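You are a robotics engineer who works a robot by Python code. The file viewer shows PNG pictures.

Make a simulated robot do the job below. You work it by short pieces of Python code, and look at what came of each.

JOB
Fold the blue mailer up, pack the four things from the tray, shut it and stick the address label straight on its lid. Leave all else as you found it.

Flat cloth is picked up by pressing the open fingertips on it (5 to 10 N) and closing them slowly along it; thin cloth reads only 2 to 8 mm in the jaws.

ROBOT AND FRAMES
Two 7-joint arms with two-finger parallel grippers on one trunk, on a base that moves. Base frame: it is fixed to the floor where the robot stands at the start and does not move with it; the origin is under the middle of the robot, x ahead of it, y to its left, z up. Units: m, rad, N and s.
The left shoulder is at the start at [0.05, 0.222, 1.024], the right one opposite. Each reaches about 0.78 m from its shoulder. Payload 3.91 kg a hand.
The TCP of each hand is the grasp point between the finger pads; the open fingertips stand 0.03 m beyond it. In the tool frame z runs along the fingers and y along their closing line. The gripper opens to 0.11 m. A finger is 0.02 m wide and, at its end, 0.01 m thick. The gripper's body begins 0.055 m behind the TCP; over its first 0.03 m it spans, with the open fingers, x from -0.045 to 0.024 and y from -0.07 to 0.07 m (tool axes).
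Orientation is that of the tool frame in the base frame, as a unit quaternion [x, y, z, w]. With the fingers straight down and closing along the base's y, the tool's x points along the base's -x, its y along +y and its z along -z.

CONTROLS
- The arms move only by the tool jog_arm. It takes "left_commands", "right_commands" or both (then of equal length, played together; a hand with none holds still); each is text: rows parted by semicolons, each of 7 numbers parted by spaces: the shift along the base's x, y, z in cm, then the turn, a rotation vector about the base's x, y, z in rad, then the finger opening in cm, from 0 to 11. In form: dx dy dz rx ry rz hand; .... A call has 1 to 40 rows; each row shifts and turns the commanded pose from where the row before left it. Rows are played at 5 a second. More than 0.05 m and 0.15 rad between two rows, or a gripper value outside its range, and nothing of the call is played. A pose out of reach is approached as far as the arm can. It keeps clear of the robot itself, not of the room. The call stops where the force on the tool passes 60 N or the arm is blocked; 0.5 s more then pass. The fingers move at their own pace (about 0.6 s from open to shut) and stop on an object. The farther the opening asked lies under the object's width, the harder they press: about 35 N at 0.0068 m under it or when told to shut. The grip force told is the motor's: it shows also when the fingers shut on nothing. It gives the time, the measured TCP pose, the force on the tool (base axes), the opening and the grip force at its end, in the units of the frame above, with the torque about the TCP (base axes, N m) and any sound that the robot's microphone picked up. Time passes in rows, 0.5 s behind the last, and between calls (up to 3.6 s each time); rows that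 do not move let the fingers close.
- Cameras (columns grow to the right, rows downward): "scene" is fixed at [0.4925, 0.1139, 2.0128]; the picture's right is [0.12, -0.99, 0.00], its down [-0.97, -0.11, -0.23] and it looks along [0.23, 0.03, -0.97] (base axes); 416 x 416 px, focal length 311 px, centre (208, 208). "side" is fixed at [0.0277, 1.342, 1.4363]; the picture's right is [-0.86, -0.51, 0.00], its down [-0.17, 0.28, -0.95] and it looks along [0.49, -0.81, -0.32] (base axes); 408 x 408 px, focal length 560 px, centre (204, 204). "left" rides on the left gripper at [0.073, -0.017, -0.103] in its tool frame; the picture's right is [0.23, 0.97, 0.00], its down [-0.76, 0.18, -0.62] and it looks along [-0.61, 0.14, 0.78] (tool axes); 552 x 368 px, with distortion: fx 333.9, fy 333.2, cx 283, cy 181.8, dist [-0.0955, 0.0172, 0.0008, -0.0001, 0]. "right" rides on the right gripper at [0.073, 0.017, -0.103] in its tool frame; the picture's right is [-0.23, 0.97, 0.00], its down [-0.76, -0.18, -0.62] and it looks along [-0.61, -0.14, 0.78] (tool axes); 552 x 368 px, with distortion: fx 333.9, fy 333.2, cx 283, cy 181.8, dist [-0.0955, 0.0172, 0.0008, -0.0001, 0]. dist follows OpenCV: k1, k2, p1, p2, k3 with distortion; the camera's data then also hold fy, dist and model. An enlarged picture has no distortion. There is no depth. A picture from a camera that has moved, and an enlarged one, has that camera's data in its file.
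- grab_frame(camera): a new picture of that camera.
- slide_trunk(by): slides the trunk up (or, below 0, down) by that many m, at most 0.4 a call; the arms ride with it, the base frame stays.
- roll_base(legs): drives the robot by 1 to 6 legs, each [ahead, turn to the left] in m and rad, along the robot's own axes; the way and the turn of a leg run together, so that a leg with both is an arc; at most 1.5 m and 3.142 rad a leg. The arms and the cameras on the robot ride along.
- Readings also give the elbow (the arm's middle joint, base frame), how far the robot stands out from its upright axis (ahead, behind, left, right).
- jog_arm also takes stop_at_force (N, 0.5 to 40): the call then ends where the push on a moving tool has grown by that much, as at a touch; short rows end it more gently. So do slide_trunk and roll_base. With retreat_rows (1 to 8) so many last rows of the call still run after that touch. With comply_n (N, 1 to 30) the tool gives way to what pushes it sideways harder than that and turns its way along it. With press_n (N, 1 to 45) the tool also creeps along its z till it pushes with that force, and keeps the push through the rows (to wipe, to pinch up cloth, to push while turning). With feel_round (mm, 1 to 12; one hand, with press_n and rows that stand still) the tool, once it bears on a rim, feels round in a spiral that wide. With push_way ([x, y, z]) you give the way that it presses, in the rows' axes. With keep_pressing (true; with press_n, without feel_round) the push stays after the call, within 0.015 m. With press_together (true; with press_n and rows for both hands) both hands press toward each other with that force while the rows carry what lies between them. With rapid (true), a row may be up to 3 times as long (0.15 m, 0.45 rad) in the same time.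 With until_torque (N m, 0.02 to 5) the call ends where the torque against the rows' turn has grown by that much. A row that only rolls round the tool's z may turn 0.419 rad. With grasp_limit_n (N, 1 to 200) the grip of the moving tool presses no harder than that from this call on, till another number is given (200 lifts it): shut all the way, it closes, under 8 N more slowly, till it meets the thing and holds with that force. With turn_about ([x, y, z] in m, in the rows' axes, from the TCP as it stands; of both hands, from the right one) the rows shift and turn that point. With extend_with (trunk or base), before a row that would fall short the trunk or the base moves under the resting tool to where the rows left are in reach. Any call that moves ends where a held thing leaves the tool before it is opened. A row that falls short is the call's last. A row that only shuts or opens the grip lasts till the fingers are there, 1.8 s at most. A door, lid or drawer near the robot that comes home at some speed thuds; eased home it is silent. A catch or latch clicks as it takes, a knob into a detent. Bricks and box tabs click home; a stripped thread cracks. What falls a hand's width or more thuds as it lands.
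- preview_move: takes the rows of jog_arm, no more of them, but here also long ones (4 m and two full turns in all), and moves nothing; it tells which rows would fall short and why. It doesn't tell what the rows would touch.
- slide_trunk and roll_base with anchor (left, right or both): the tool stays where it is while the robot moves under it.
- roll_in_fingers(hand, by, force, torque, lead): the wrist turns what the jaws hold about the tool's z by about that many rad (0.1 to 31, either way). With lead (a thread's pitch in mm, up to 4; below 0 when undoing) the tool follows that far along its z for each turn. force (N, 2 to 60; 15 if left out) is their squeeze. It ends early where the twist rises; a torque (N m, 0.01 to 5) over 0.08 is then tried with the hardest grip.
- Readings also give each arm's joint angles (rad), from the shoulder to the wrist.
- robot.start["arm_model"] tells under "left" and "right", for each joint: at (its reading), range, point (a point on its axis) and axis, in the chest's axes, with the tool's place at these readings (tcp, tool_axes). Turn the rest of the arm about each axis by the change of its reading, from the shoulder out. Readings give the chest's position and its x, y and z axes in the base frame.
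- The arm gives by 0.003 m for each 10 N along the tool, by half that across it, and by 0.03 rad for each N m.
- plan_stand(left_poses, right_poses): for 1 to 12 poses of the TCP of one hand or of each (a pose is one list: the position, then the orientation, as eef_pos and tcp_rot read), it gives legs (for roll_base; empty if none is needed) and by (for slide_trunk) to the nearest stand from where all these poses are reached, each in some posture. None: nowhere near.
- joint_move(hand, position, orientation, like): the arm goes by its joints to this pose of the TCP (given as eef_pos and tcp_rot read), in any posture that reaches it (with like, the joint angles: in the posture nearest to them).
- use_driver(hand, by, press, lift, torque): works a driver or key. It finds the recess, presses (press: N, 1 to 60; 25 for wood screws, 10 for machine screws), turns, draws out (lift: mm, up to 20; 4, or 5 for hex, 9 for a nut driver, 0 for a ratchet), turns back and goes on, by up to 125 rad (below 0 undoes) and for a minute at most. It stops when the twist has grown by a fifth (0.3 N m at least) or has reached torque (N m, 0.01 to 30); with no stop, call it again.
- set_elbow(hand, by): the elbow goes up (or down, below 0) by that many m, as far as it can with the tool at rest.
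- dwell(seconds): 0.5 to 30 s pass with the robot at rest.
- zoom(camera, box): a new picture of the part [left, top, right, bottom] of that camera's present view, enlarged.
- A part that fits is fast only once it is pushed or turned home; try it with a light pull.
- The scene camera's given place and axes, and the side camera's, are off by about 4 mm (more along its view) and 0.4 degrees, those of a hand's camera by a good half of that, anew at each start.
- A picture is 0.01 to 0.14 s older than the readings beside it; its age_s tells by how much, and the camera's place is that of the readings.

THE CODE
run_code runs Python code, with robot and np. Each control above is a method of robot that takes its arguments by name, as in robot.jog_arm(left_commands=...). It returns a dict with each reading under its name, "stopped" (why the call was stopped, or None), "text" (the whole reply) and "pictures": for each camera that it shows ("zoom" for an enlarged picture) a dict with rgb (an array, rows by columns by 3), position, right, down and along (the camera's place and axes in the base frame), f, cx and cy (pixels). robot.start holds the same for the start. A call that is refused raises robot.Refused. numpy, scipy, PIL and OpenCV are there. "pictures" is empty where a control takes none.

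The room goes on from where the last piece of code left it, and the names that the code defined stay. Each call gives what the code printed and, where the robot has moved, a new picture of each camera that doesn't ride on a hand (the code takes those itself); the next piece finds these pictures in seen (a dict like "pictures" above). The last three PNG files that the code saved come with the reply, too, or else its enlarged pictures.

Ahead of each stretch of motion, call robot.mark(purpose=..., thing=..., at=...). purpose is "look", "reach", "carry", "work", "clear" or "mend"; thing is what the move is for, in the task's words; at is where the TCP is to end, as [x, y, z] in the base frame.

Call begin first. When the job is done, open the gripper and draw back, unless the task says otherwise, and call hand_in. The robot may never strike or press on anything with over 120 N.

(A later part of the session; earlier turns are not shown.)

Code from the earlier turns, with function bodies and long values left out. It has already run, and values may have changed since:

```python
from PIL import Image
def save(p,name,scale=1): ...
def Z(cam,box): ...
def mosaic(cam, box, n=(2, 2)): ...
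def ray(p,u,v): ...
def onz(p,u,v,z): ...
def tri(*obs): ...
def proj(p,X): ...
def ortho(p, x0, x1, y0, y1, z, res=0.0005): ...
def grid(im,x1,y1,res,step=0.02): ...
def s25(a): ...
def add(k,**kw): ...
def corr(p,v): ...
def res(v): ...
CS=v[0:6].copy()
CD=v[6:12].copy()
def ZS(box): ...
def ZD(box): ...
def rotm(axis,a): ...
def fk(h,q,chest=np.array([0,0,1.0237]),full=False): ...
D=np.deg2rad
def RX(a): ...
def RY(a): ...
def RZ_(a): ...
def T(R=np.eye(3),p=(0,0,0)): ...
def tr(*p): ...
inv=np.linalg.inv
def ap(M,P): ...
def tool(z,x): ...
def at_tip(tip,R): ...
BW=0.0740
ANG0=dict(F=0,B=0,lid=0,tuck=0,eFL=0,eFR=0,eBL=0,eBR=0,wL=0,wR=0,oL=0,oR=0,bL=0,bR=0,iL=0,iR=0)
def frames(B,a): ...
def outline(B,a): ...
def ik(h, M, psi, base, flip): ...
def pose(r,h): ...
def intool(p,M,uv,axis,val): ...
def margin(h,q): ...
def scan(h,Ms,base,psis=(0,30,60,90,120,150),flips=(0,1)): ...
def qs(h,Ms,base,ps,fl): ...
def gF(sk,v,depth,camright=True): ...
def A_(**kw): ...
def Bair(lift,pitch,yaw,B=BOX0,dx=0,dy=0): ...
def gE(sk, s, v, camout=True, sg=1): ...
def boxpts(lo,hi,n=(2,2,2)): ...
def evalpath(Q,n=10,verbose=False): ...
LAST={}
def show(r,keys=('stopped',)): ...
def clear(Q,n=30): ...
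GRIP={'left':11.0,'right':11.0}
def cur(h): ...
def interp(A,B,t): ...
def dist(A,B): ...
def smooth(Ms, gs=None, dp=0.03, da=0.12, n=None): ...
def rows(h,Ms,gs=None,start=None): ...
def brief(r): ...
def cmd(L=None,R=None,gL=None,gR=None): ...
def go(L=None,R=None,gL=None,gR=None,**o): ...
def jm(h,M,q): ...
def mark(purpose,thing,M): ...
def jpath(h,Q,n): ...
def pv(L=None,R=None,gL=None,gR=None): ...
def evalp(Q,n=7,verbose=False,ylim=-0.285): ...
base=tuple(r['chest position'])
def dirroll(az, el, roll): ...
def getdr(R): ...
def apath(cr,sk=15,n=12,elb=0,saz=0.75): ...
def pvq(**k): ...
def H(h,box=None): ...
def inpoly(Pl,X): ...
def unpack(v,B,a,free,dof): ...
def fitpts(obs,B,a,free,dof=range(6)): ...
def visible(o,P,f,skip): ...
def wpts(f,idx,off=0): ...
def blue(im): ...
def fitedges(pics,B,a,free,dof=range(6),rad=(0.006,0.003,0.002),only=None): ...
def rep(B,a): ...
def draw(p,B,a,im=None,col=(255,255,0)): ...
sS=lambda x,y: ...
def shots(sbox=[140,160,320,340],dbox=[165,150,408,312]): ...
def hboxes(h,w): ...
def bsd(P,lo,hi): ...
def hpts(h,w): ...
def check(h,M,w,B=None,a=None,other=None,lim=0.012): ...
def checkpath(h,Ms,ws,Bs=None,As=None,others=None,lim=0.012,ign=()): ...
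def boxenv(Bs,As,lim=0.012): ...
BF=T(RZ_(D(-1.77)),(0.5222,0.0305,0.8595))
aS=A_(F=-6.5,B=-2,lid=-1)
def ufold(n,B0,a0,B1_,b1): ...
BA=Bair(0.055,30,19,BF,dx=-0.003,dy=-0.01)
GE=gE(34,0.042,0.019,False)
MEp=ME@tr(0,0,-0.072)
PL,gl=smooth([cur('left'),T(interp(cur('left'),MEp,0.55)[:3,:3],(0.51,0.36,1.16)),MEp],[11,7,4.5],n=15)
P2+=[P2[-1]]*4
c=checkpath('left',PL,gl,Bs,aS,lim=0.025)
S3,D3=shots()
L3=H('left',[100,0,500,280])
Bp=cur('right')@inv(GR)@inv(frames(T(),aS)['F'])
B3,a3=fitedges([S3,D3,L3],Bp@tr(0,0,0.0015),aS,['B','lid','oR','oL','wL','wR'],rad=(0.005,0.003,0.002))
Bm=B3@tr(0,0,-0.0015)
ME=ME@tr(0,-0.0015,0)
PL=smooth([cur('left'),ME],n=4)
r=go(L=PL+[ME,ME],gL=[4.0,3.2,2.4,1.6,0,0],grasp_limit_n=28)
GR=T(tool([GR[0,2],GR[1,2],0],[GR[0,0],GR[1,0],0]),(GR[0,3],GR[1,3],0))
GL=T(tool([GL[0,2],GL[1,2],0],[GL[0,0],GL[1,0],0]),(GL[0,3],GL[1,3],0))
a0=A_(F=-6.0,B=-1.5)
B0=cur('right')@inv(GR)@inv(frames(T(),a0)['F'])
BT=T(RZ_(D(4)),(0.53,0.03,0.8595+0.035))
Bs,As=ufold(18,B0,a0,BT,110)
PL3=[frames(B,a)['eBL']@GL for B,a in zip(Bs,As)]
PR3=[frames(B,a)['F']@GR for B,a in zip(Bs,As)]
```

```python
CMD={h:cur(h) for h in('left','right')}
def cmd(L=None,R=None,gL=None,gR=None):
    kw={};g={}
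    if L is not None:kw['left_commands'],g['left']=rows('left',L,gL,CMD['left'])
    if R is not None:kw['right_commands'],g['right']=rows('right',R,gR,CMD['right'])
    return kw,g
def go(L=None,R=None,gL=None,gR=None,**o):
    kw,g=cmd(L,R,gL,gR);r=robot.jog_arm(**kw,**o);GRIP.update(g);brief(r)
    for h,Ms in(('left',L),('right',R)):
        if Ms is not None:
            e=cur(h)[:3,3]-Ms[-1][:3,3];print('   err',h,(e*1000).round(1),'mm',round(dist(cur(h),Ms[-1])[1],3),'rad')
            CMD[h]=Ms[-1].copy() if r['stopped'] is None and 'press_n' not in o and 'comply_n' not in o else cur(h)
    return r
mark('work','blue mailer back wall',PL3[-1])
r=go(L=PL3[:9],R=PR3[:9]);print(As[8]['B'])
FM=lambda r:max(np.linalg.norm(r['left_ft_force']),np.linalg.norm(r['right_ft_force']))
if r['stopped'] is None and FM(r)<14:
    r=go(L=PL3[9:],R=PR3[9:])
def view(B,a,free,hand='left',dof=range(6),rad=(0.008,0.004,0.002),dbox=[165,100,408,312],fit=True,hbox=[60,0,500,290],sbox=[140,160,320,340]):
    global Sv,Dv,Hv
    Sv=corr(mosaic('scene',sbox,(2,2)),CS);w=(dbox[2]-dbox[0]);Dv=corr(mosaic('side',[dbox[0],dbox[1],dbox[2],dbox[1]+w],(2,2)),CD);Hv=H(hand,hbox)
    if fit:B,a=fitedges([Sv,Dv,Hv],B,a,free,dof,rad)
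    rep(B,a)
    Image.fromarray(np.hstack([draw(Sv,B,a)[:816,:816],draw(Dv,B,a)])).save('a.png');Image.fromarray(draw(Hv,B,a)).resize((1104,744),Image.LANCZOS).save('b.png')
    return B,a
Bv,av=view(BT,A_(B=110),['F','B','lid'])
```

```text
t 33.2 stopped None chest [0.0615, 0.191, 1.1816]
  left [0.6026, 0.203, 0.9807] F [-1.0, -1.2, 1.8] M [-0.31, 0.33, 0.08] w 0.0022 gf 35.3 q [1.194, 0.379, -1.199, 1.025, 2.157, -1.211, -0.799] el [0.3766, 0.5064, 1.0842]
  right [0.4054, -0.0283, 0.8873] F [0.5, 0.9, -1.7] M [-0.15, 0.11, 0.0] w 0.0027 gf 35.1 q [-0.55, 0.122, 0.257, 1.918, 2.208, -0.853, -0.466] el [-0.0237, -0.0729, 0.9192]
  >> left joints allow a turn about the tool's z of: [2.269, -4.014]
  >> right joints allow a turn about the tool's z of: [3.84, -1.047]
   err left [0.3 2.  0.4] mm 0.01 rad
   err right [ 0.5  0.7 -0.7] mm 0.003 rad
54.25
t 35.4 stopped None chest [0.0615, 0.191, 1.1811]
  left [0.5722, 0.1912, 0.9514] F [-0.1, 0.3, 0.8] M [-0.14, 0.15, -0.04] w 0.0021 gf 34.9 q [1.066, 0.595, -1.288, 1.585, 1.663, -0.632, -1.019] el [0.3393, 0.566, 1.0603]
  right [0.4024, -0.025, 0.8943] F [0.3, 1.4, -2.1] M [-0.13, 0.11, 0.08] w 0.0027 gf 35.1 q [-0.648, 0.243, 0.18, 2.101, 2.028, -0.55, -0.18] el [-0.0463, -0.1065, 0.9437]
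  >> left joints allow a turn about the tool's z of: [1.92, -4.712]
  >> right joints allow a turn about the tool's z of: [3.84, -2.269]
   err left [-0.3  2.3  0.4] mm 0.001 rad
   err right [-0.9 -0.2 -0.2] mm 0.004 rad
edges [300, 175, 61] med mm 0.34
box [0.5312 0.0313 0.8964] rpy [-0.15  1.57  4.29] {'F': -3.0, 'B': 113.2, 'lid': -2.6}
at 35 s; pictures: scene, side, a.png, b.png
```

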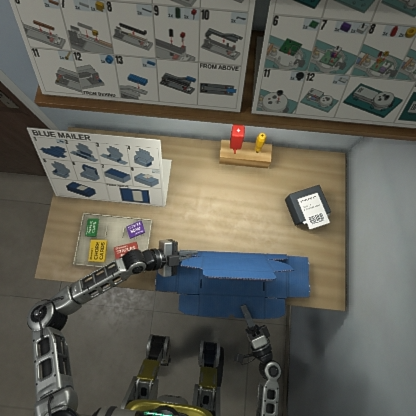

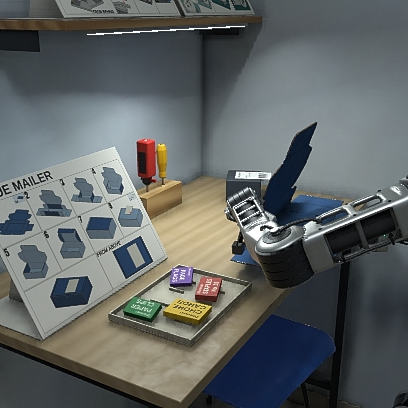

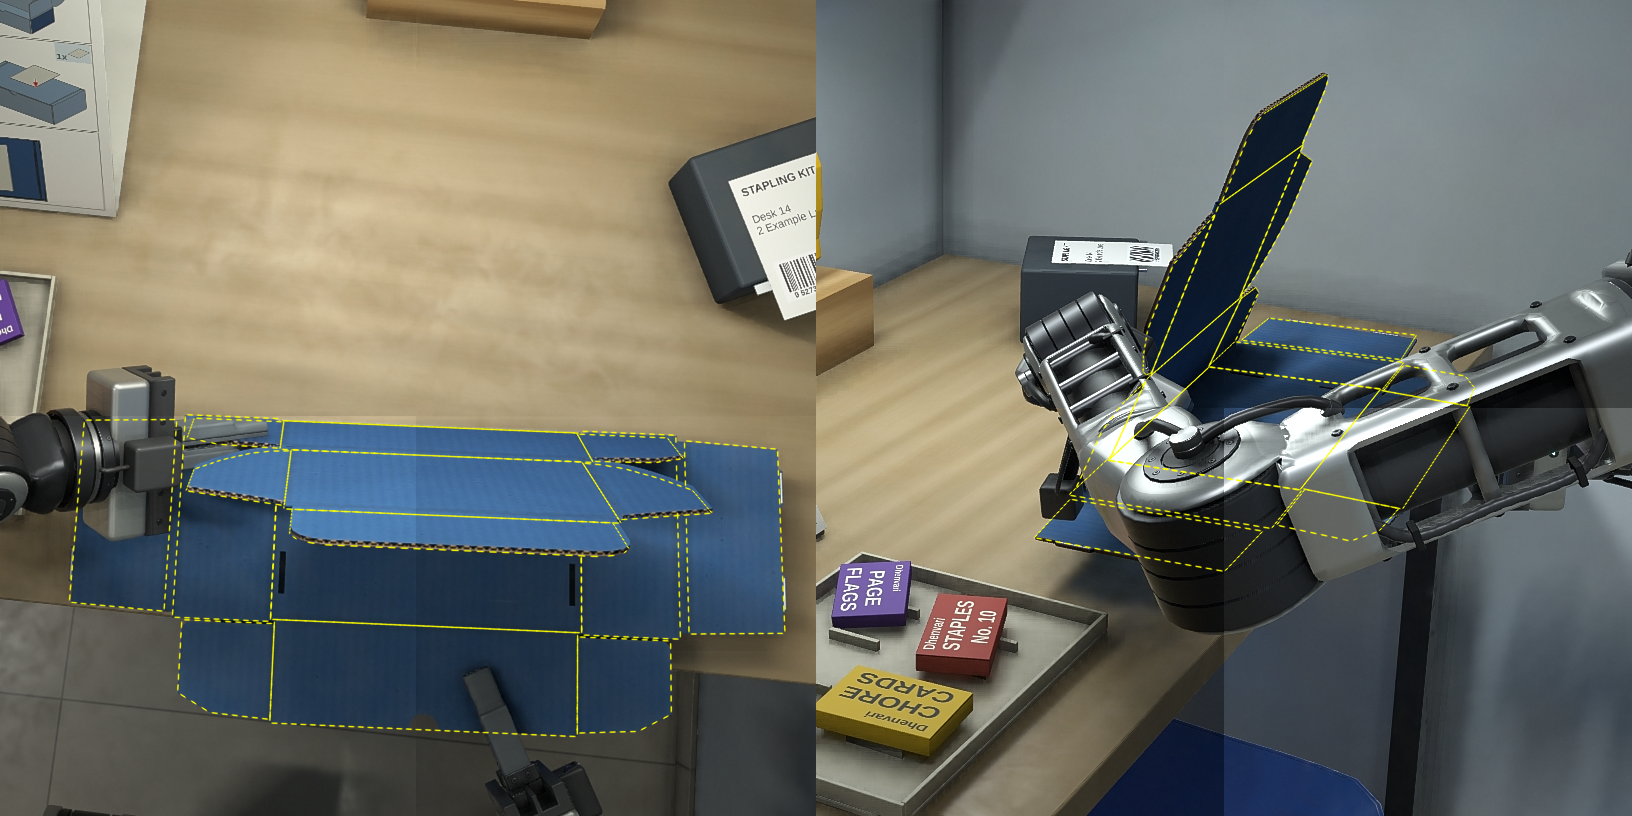

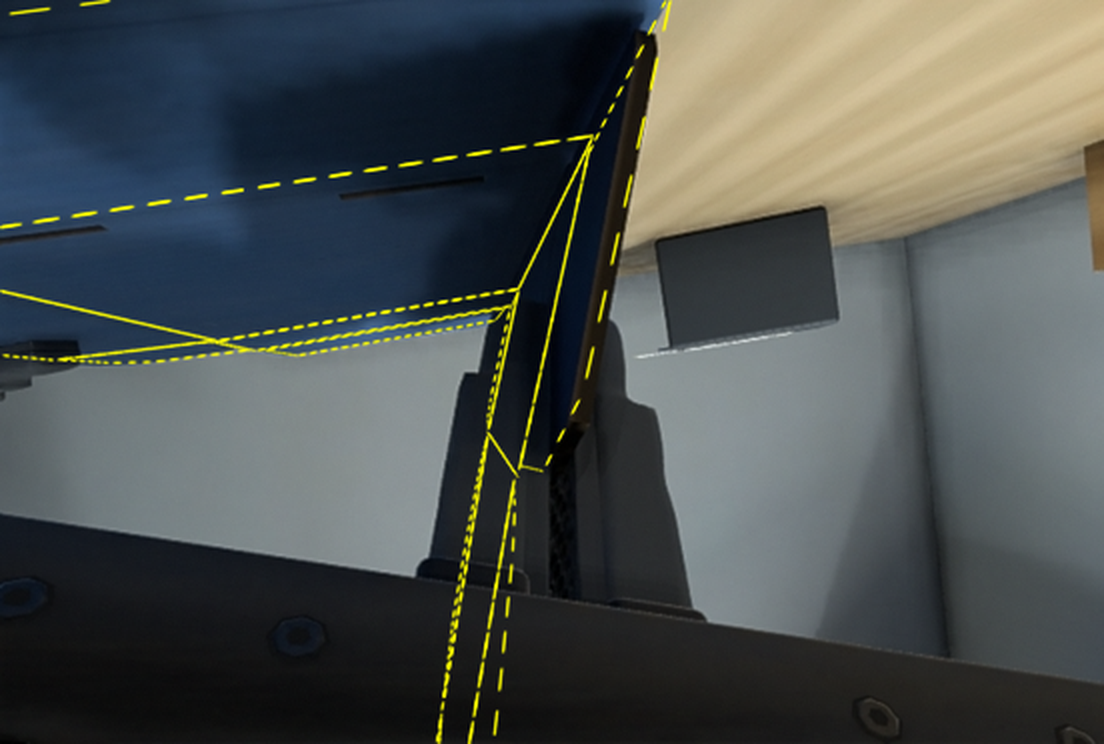

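```python
def Lb(b,e=0,B=None):return frames(BT if B is None else B,A_(B=b,eBL=e))['eBL']@GL
def hingeM(h,r,P,axis):
    M=np.array(r[h+'_wrist_torque'])+np.cross(np.array(r[h+'_eef_pos'])-P,np.array(r[h+'_ft_force']));return round(float(M@axis),3)
PB=ap(BT,(BW,0,0));print('M at 110',hingeM('left',LAST['r'],PB,BT[:3,1]))
PL=[Lb(b) for b in(103,96,90,90,90)]
r=go(L=PL);print('M at 90',hingeM('left',r,PB,BT[:3,1]))
g=robot.grab_frame(camera='left');print(g.keys())
```

```text
M at 110 0.171
t 36.7 stopped None chest [0.0616, 0.191, 1.1811]
  left [0.5937, 0.1908, 0.9551] F [0.2, 0.3, 0.4] M [-0.04, 0.08, 0.03] w 0.0021 gf 35.4 q [1.112, 0.468, -1.215, 1.293, 1.932, -0.932, -1.026] el [0.3628, 0.5314, 1.0639]
  right [0.4023, -0.0254, 0.8945] F [-0.9, 0.2, -2.0] M [-0.13, 0.07, -0.01] w 0.0027 gf 34.8 q [-0.649, 0.239, 0.182, 2.101, 2.03, -0.552, -0.182] el [-0.0481, -0.1041, 0.9402]
  >> left_mean force: [0.15, 0.66, -0.23]
  >> right_mean force: [-0.11, -0.22, -0.62]
  >> left joints allow a turn about the tool's z of: [1.92, -4.363]
   err left [0.7 0.5 0.5] mm 0.005 rad
M at 90 0.096
dict_keys(['stopped', 'text', 'taken', 'pictures'])
at 37 s; pictures: scene, side
```

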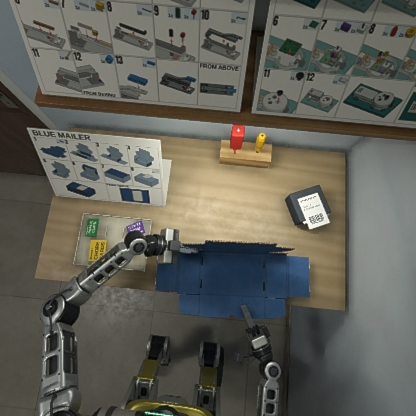

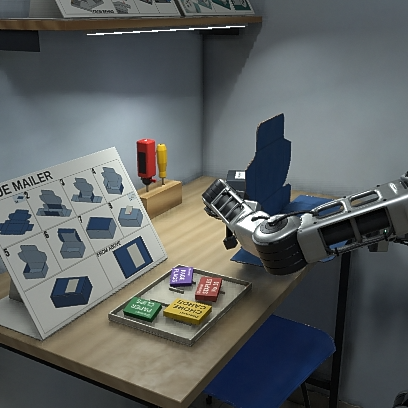

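```python
PL=[Lb(83),Lb(77),Lb(77),Lb(77),Lb(77)]
mark('work','blue mailer back wall',PL[-1])
r=go(L=PL,gL=[0,0,2.0,4.0,4.0])
best=None
Bs_=BT@tr(-BW,0,0)@T(RY(D(4)))@tr(BW,0,0.0015)
Bv,av=view(Bs_,A_(B=76,F=-4),['F','B','lid'],rad=(0.03,0.015,0.006,0.003,0.002))
```

```text
t 38.0 stopped None chest [0.0621, 0.1914, 1.1793]
  left [0.6055, 0.191, 0.9535] F [0.3, -0.9, 0.3] M [0.0, -0.03, -0.04] w 0.0404 gf 0.4 q [1.159, 0.367, -1.216, 1.052, 2.079, -1.107, -1.007] el [0.3748, 0.5037, 1.0707]
  right [0.403, -0.0253, 0.8956] F [-0.8, 0.3, -0.4] M [-0.02, 0.06, 0.23] w 0.0027 gf 34.3 q [-0.653, 0.243, 0.18, 2.11, 2.028, -0.546, -0.175] el [-0.0471, -0.1079, 0.9407]
  >> left_mean force: [0.8, 0.28, -0.33]
  >> right_mean force: [-1.1, -0.16, -0.65]
  >> left joints allow a turn about the tool's z of: [1.92, -4.189]
   err left [-1.  -0.3  0.4] mm 0.003 rad
edges [179, 110, 89] med mm 0.54
box [0.5307 0.0313 0.8965] rpy [0.08 3.51 4.1 ] {'F': -4.0, 'B': 62.7, 'lid': 11.4}
at 38 s; pictures: scene, side, a.png, b.png
```

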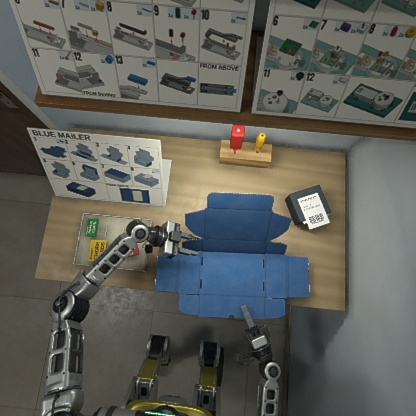

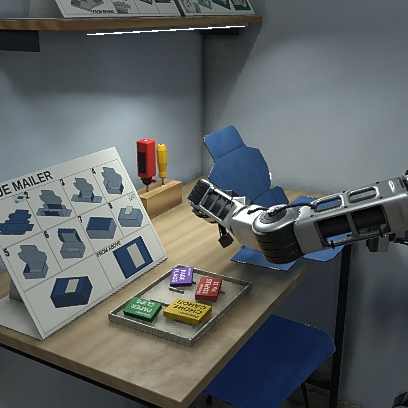

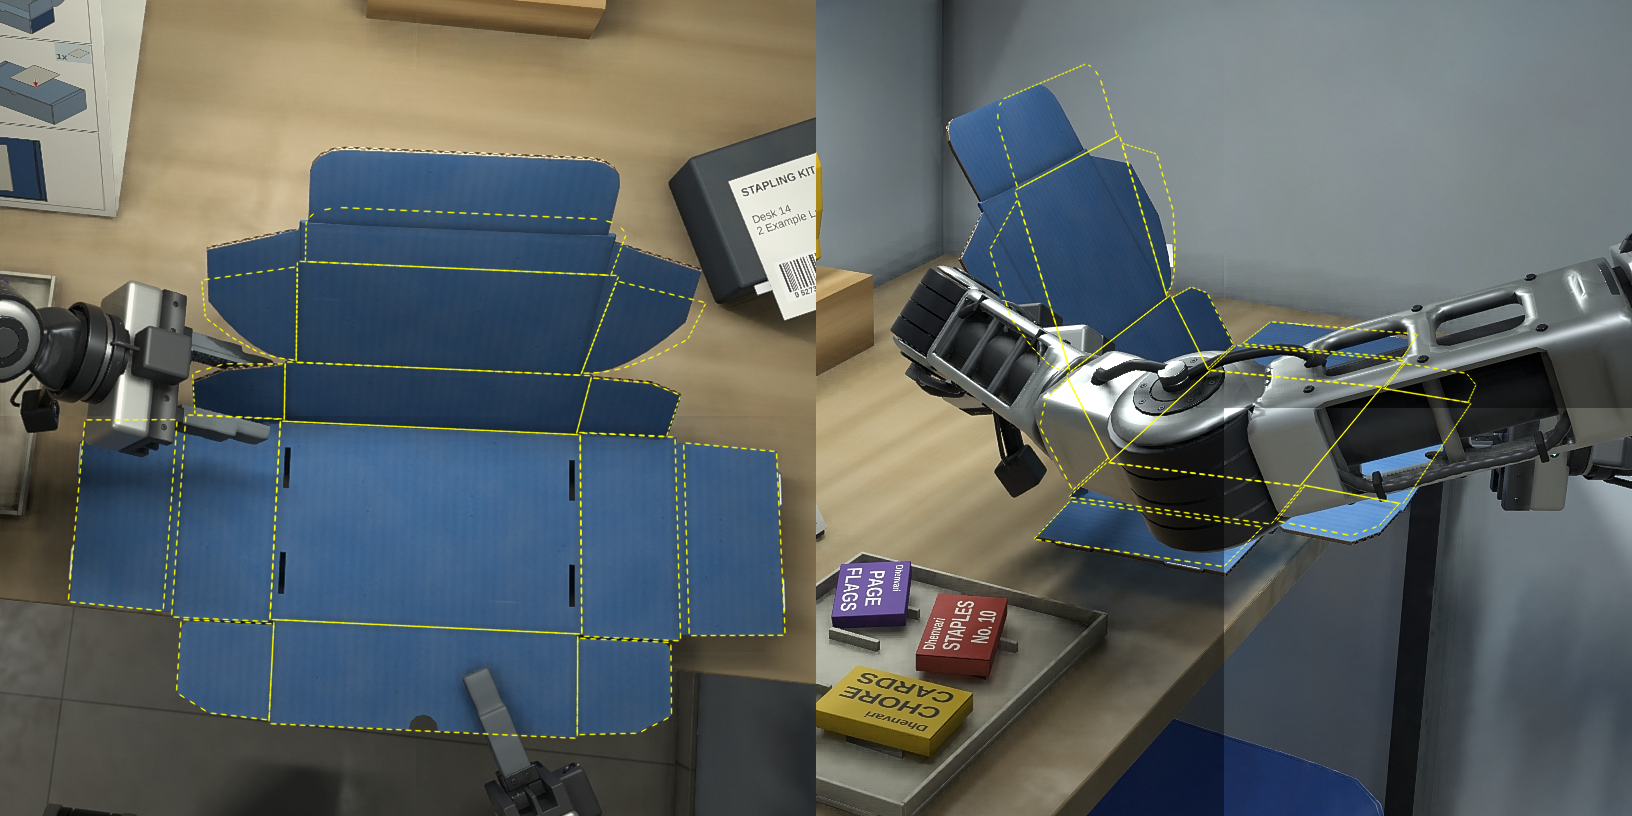

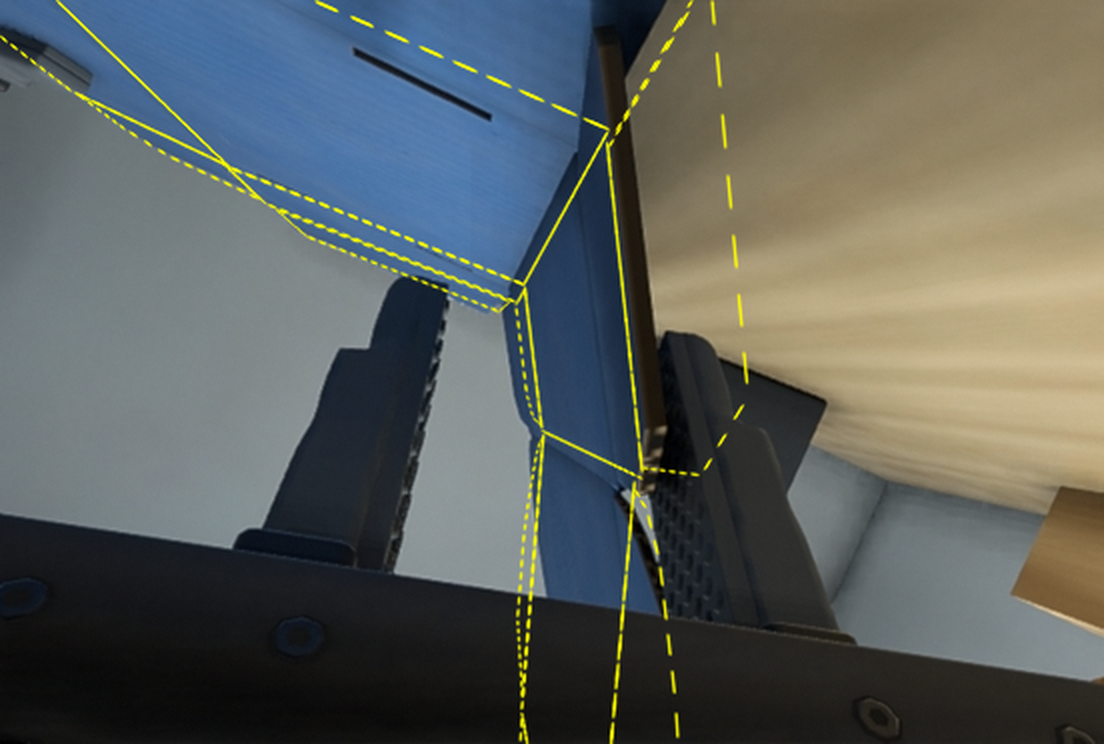

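```python
mark('work','blue mailer back wall',CMD['left'])
r=go(L=[CMD['left']]*2,gL=[1.5,0])
Bv,av=view(Bs_,A_(B=80,F=-4),['F','B','lid'],rad=(0.01,0.005,0.003,0.002))
Bm=Bv@tr(0,0,-0.0015)
def flatG(G):return T(tool([G[0,2],G[1,2],0],[G[0,0],G[1,0],0]),(G[0,3],G[1,3],0))
print(inv(frames(Bm,av)['eBL'])@cur('left'),'\n',GL,'\n',inv(frames(Bm,av)['F'])@cur('right'),'\n',GR)
```

```text
t 39.6 stopped None chest [0.0622, 0.1914, 1.1793]
  left [0.607, 0.1912, 0.9534] F [0.8, -0.5, 0.2] M [0.02, 0.02, 0.03] w 0.0021 gf 34.6 q [1.161, 0.365, -1.215, 1.051, 2.077, -1.108, -1.012] el [0.3744, 0.503, 1.0704]
  right [0.403, -0.0252, 0.8957] F [-1.8, 0.1, -1.9] M [-0.09, 0.08, 0.23] w 0.0027 gf 34.5 q [-0.654, 0.248, 0.178, 2.114, 2.021, -0.538, -0.168] el [-0.0469, -0.1066, 0.9354]
  >> left_mean force: [1.5, 0.03, 0.24]
  >> right_mean force: [-1.37, 0.1, -0.89]
  >> left joints allow a turn about the tool's z of: [1.92, -4.189]
   err left [ 0.5 -0.1  0.3] mm 0.005 rad
edges [256, 207, 49] med mm 0.42
box [0.5301 0.031  0.8951] rpy [-0.19  3.19  4.13] {'F': -7.4, 'B': 81.3, 'lid': -1.1}
[[-0.8285 -0.0155 -0.5597  0.066 ]
 [ 0.5598 -0.0035 -0.8286  0.0412]
 [ 0.0109 -0.9999  0.0116 -0.0009]
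 [ 0.      0.      0.      1.    ]] 
 [[-0.8295 -0.     -0.5585  0.0601]
 [ 0.5585  0.     -0.8295  0.0427]
 [ 0.     -1.      0.      0.    ]
 [ 0.      0.      0.      1.    ]] 
 [[-0.4231  0.0731  0.9031 -0.0569]
 [ 0.9055 -0.0026  0.4244 -0.0469]
 [ 0.0333  0.9973 -0.0651  0.002 ]
 [ 0.      0.      0.      1.    ]] 
 [[-0.4298  0.      0.9029 -0.0562]
 [ 0.9029 -0.      0.4298 -0.0459]
 [ 0.      1.      0.      0.    ]
 [ 0.      0.      0.      1.    ]]
at 40 s; pictures: scene, side, a.png, b.png
```

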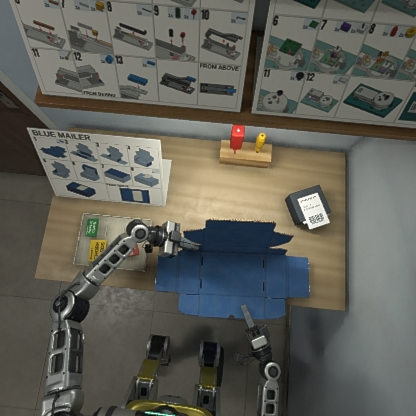

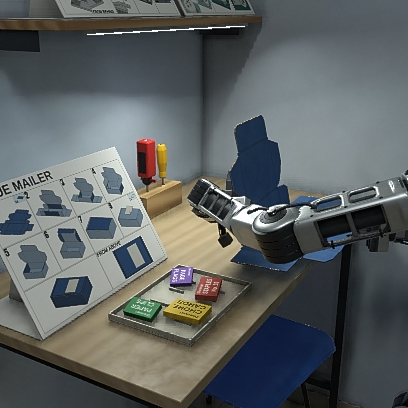

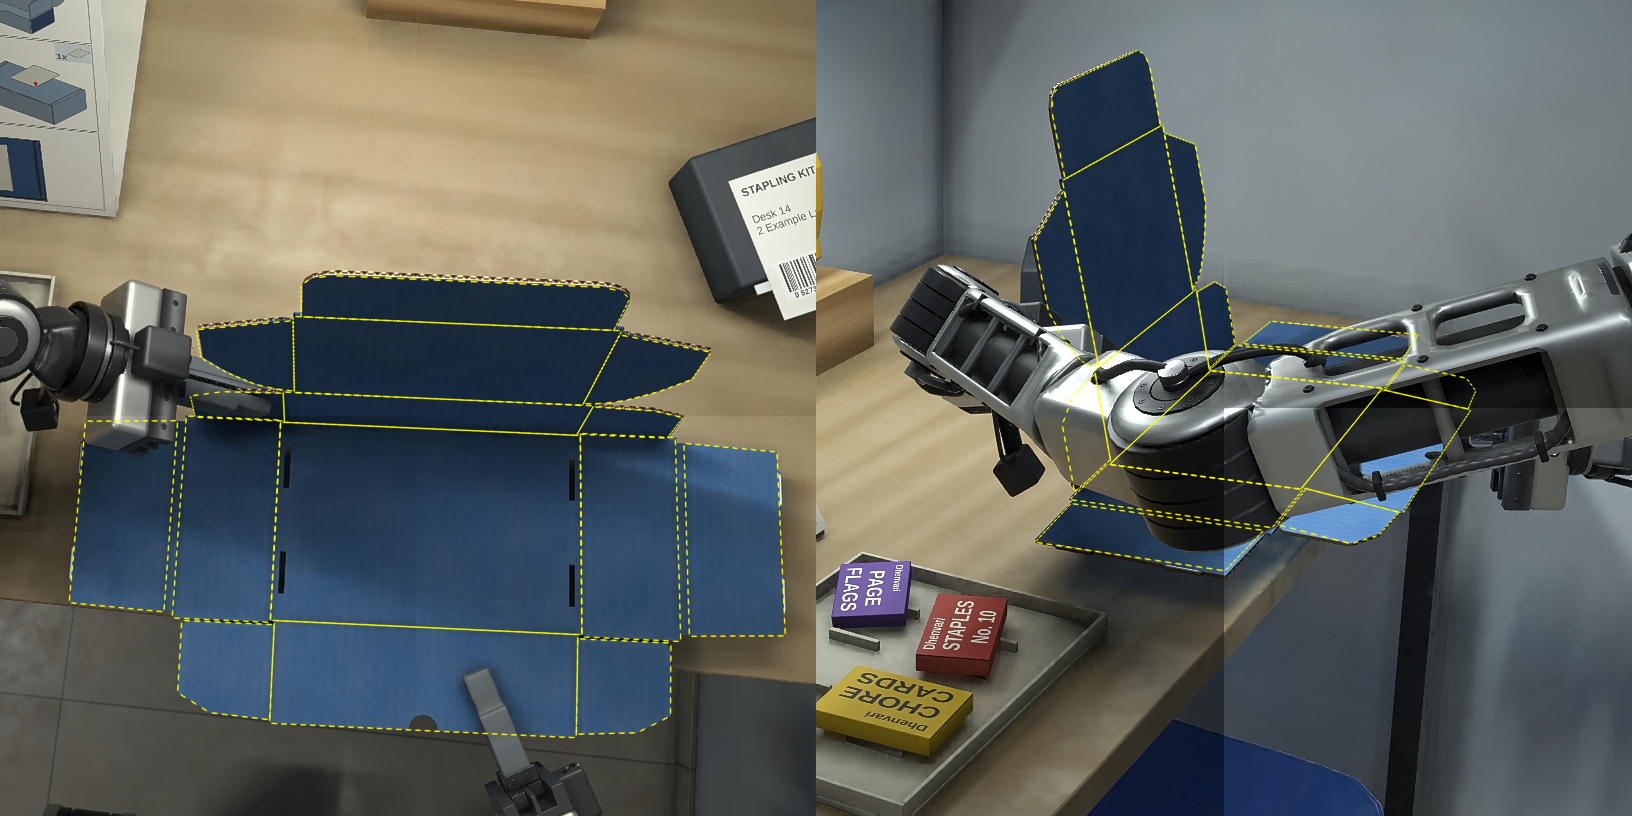

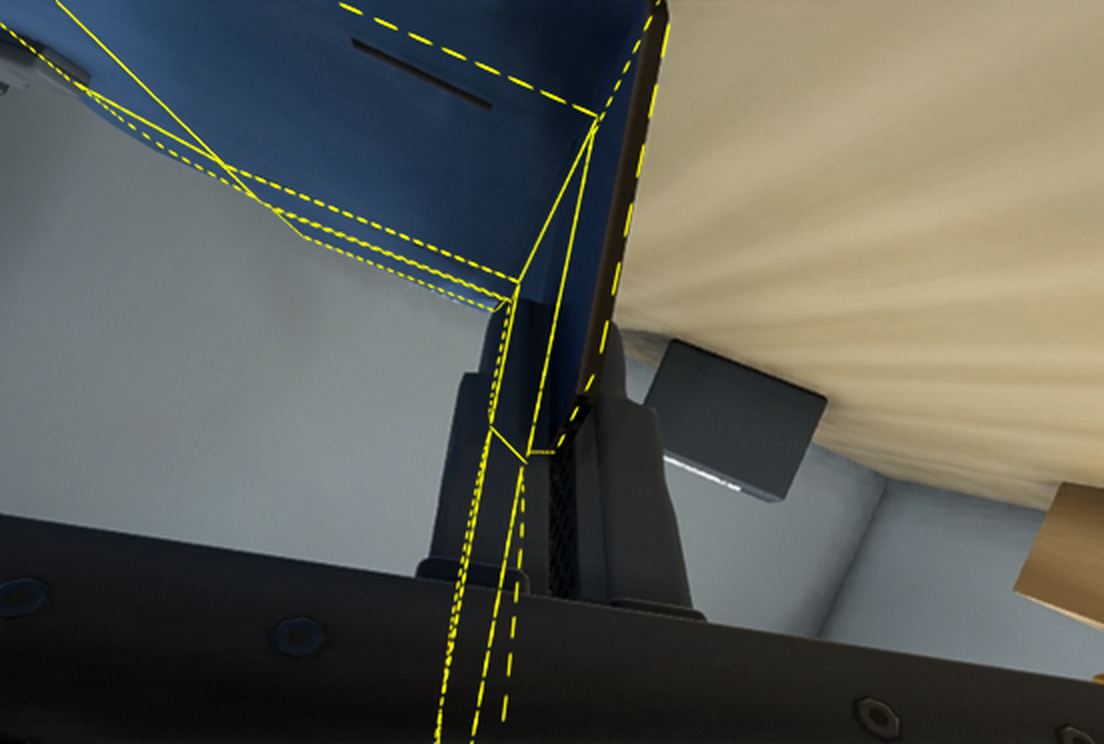

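```python
GL=T(GL[:3,:3],(0.0662,0.0418,0))
a0=A_(F=-3.0,B=80.3);B0=CMD['right']@inv(GR)@inv(frames(T(),a0)['F'])
print('mismatch',inv(CMD['left'])@frames(B0,a0)['eBL']@GL)
BH_=T(RZ_(D(4)),(0.54,0.03,0.8595+0.075))
def seq(B0,a0,B1_,a1,n,ease=1.0):
    Bs=[];As=[]
    for t in np.linspace(0,1,n+1)[1:]:
        s=min(1,t*ease);Bs.append(interp(B0@tr(-BW,0,0),B1_@tr(-BW,0,0),s)@tr(BW,0,0));As.append({k:a0[k]+(a1[k]-a0[k])*t for k in a0})
    return Bs,As
Bs,As=seq(B0,a0,BH_,A_(B=142),9,1.1)
Bs+=[BH_]*3;As+=[A_(B=148,eBL=-1),A_(B=153,eBL=-4),A_(B=158,eBL=-6)]
PL3=[frames(B,a)['eBL']@GL for B,a in zip(Bs,As)];PR3=[frames(B,a)['F']@GR for B,a in zip(Bs,As)]
for i in(8,9,10,11):print(As[i]['B'],check('left',PL3[i],0.003,Bs[i],As[i],('right',PR3[i],0.003),0.02),check('right',PR3[i],0.003,Bs[i],As[i]))
pv(L=PL3,R=PR3);print(ik('left',PL3[-1],D(70),base,0))
```

```text
mismatch [[ 1.     -0.0043 -0.      0.0008]
 [ 0.0043  1.      0.0029  0.0012]
 [-0.     -0.0029  1.      0.0016]
 [ 0.      0.      0.      1.    ]]
142.0 {'f+:B': 10, 'f-:B': 10, 'f+:eBL': 0, 'f-:eBL': 0, 'f+:wL': 18, 'f-:wL': 18, 'motor:wL': 9, 'f-:oL': 15, 'palm:oL': 18, 'palm:bL': 13, 'palm:iL': 2, 'cam:iL': -2} {'f+:F': 0, 'f-:F': 0}
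148 {'f+:B': 10, 'f-:B': 10, 'f+:eBL': 0, 'f-:eBL': 0, 'f+:wL': 18, 'f-:wL': 18, 'motor:wL': 9, 'f-:oL': 11, 'palm:oL': 10, 'palm:bL': 6, 'palm:iL': -4, 'wrist:iL': 19, 'cam:iL': -4} {'f+:F': 0, 'f-:F': 0}
153 {'f-:bot': 18, 'f+:B': 10, 'f-:B': 10, 'f+:eBL': 0, 'f-:eBL': 0, 'f+:wL': 19, 'f-:wL': 18, 'motor:wL': 9, 'f+:oL': 20, 'f-:oL': 9, 'palm:oL': 6, 'palm:bL': 3, 'palm:iL': -6, 'wrist:iL': 18, 'cam:iL': -2} {'f+:F': 0, 'f-:F': 0}
158 {'f-:bot': 14, 'f+:B': 10, 'f-:B': 10, 'f+:eBL': 0, 'f-:eBL': 0, 'f+:wL': 19, 'f-:wL': 18, 'motor:wL': 9, 'f+:oL': 18, 'f-:oL': 6, 'palm:oL': 2, 'f-:bL': 18, 'palm:bL': -3, 'f-:iL': 18, 'palm:iL': -10, 'wrist:iL': 15, 'cam:iL': -2} {'f+:F': 0, 'f-:F': 0}
preview: every row is in reach
(array([ 0.7992,  0.667 , -1.1742,  1.8984,  0.6563, -0.3752, -0.9634]), array([0.2927, 0.5829, 1.0117]))
at 40 s; pictures: scene, side
```

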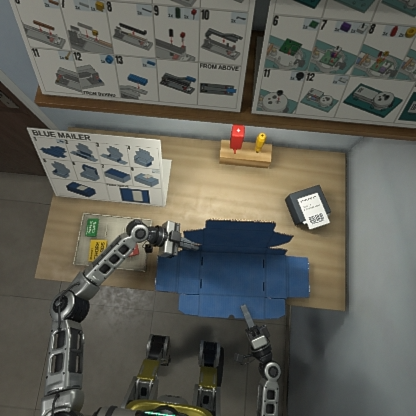

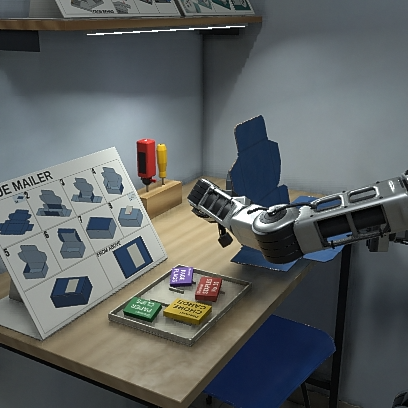

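```python
mark('work','blue mailer back wall',PL3[-1])
r=go(L=PL3[:9],R=PR3[:9]);PB=ap(BH_,(BW,0,0));print('M',hingeM('left',r,PB,BH_[:3,1]))
if r['stopped'] is None and FM(r)<7 and abs(r['left_wrist_torque'][1])<0.5:
    r=go(L=PL3[9:]+[PL3[-1]]*3,R=PR3[9:]+[PR3[-1]]*3);print('M',hingeM('left',r,PB,BH_[:3,1]))
    Bv,av=view(BH_@tr(0,0,0.0015),As[-1],['F','B','lid','oL'],rad=(0.01,0.005,0.003,0.002))
else:Bv,av=view(BH_@tr(0,0,0.0015),As[8],['F','B','lid','oL'],rad=(0.01,0.005,0.003,0.002))
```

```text
t 42.1 stopped None chest [0.061, 0.1921, 1.1783]
  left [0.5521, 0.1869, 0.9779] F [1.6, 1.3, 4.6] M [-0.21, 0.35, -0.36] w 0.0021 gf 34.7 q [0.979, 0.695, -1.297, 1.869, 0.888, -0.368, -0.75] el [0.3169, 0.592, 1.0475]
  right [0.4126, -0.0265, 0.9333] F [-2.7, -2.2, -5.4] M [-0.52, 0.19, 0.51] w 0.0027 gf 34.7 q [-0.656, 0.407, 0.157, 2.238, 1.925, -0.387, 0.051] el [-0.0392, -0.151, 0.9533]
  >> left joints allow a turn about the tool's z of: [4.887, -4.363]
  >> right joints allow a turn about the tool's z of: [3.665, -3.142]
   err left [1.1 1.2 2.6] mm 0.012 rad
   err right [-0.7 -1.7 -1.2] mm 0.017 rad
M 0.672
t 43.7 stopped None chest [0.0611, 0.1921, 1.1783]
  left [0.545, 0.1866, 0.9675] F [2.1, 6.9, 6.3] M [-0.2, 0.6, -0.37] w 0.0024 gf 35.0 q [0.899, 0.698, -1.283, 1.892, 0.621, -0.319, -0.841] el [0.3032, 0.59, 1.0319]
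  right [0.4116, -0.0297, 0.9316] F [-2.2, -6.5, -8.3] M [-1.01, 0.2, 0.06] w 0.0048 gf 35.3 q [-0.665, 0.412, 0.155, 2.241, 1.904, -0.361, 0.054] el [-0.0397, -0.1528, 0.9526]
  >> left_mean force: [2.25, 6.24, 7.06]
  >> right_mean force: [-2.23, -6.16, -7.76]
  >> left joints allow a turn about the tool's z of: [4.363, -3.84]
  >> right joints allow a turn about the tool's z of: [3.665, -3.142]
   err left [1.5 1.6 4.1] mm 0.018 rad
   err right [-1.7 -4.9 -2.9] mm 0.039 rad
M 1.063
edges [158, 99, 33] med mm 0.5
box [0.5387 0.0228 0.9406] rpy [-2.18 -2.4   4.93] {'F': 4.6, 'B': 155.9, 'lid': -1.1, 'eBL': -6.0, 'oL': -4.7}
at 44 s; pictures: scene, side, a.png, b.png
```

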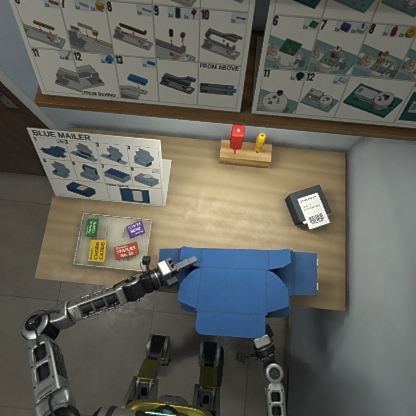

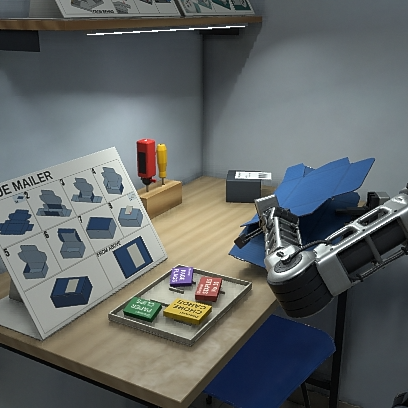

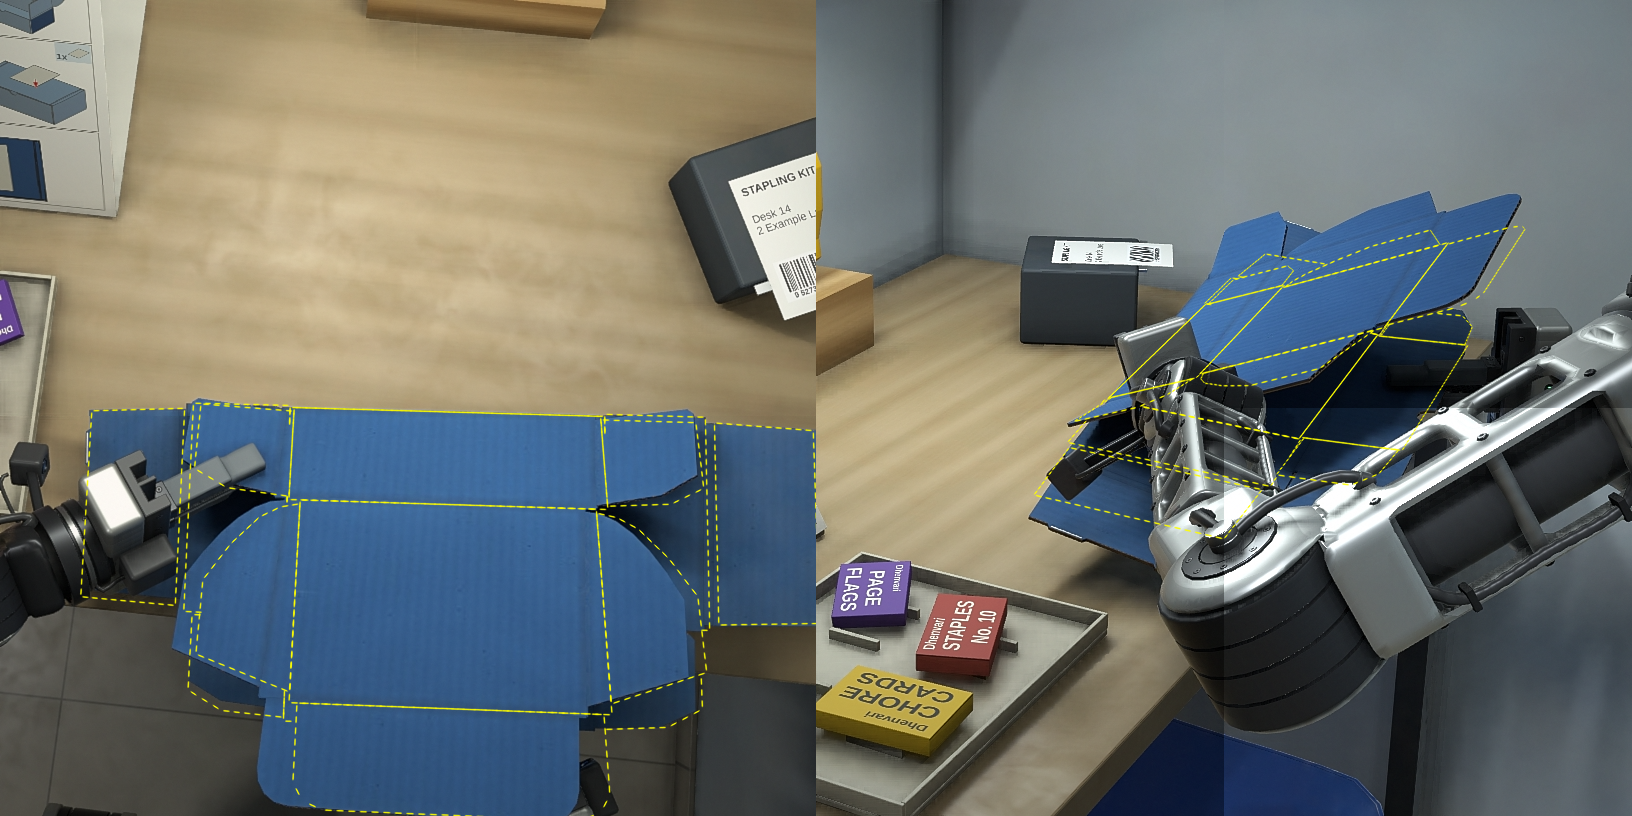

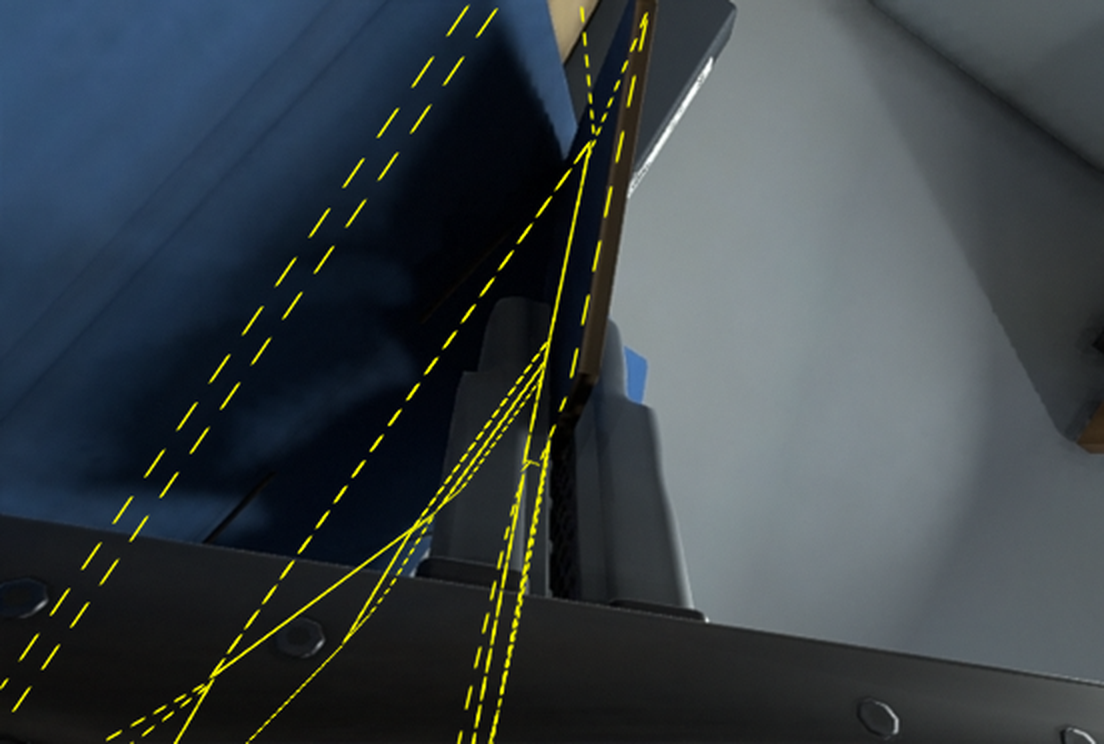

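```python
obs=[(Sv,'wL',5,(171,648)),(Sv,'wR',5,(688,676)),(Sv,'lid',2,(259,697)),(Sv,'lid',3,(587,706)),(Sv,'eBR',1,(691,410)),(Sv,'eBR',2,(697,474)),(Sv,'eBL',1,(197,399)),(Sv,'iL',2,(90,410)),(Sv,'B',3,(606,509)),(Sv,'B',2,(287,498)),
(Dv,'wR',5,(1429-816,192)),(Dv,'wL',5,(1311-816,381)),(Dv,'iL',2,(1029-816,518)),(Dv,'eBR',2,(1280-816,212)),(Dv,'wR',4,(1370-816,202)),(Dv,'eBL',1,(1069-816,423))]
obs=[(p,k,i,np.array(uv,float)) for p,k,i,uv in obs]
Bq,aq=fitpts(obs,Bv,av,['B','lid','oL','eBL']);rep(Bq,aq)
Bq,aq=fitedges([Sv,Dv,Hv],Bq,aq,['F','B','lid','oL','eBL','iL'],rad=(0.004,0.003,0.002));rep(Bq,aq)
Image.fromarray(np.hstack([draw(Sv,Bq,aq)[:816,:816],draw(Dv,Bq,aq)])).save('a.png');Image.fromarray(draw(Hv,Bq,aq)).resize((1104,744),Image.LANCZOS).save('b.png')
print(inv(frames(Bq@tr(0,0,-.0015),aq)['eBL'])@cur('left'),inv(frames(Bq@tr(0,0,-.0015),aq)['F'])@cur('right'))
```

```text
rms 4.38
box [0.5417 0.0345 0.9773] rpy [-10.2    4.82   3.86] {'F': 4.6, 'B': 170.3, 'lid': -8.8, 'eBL': -4.6, 'oL': -7.8}
edges [108, 113, 46] med mm 0.69
box [0.5406 0.0346 0.9762] rpy [-10.27   5.66   3.66] {'F': 1.1, 'B': 168.1, 'lid': -5.8, 'eBL': -6.7, 'oL': -7.6, 'iL': 1.3}
[[-0.814  -0.0955 -0.5729  0.0622]
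 [ 0.5807 -0.1523 -0.7997  0.0382]
 [-0.0109 -0.9837  0.1794 -0.0043]
 [ 0.      0.      0.      1.    ]] [[-0.4188 -0.1071  0.9018 -0.0526]
 [ 0.904  -0.1436  0.4027 -0.0448]
 [ 0.0863  0.9838  0.1569 -0.066 ]
 [ 0.      0.      0.      1.    ]]
at 44 s; pictures: a.png, b.png
```

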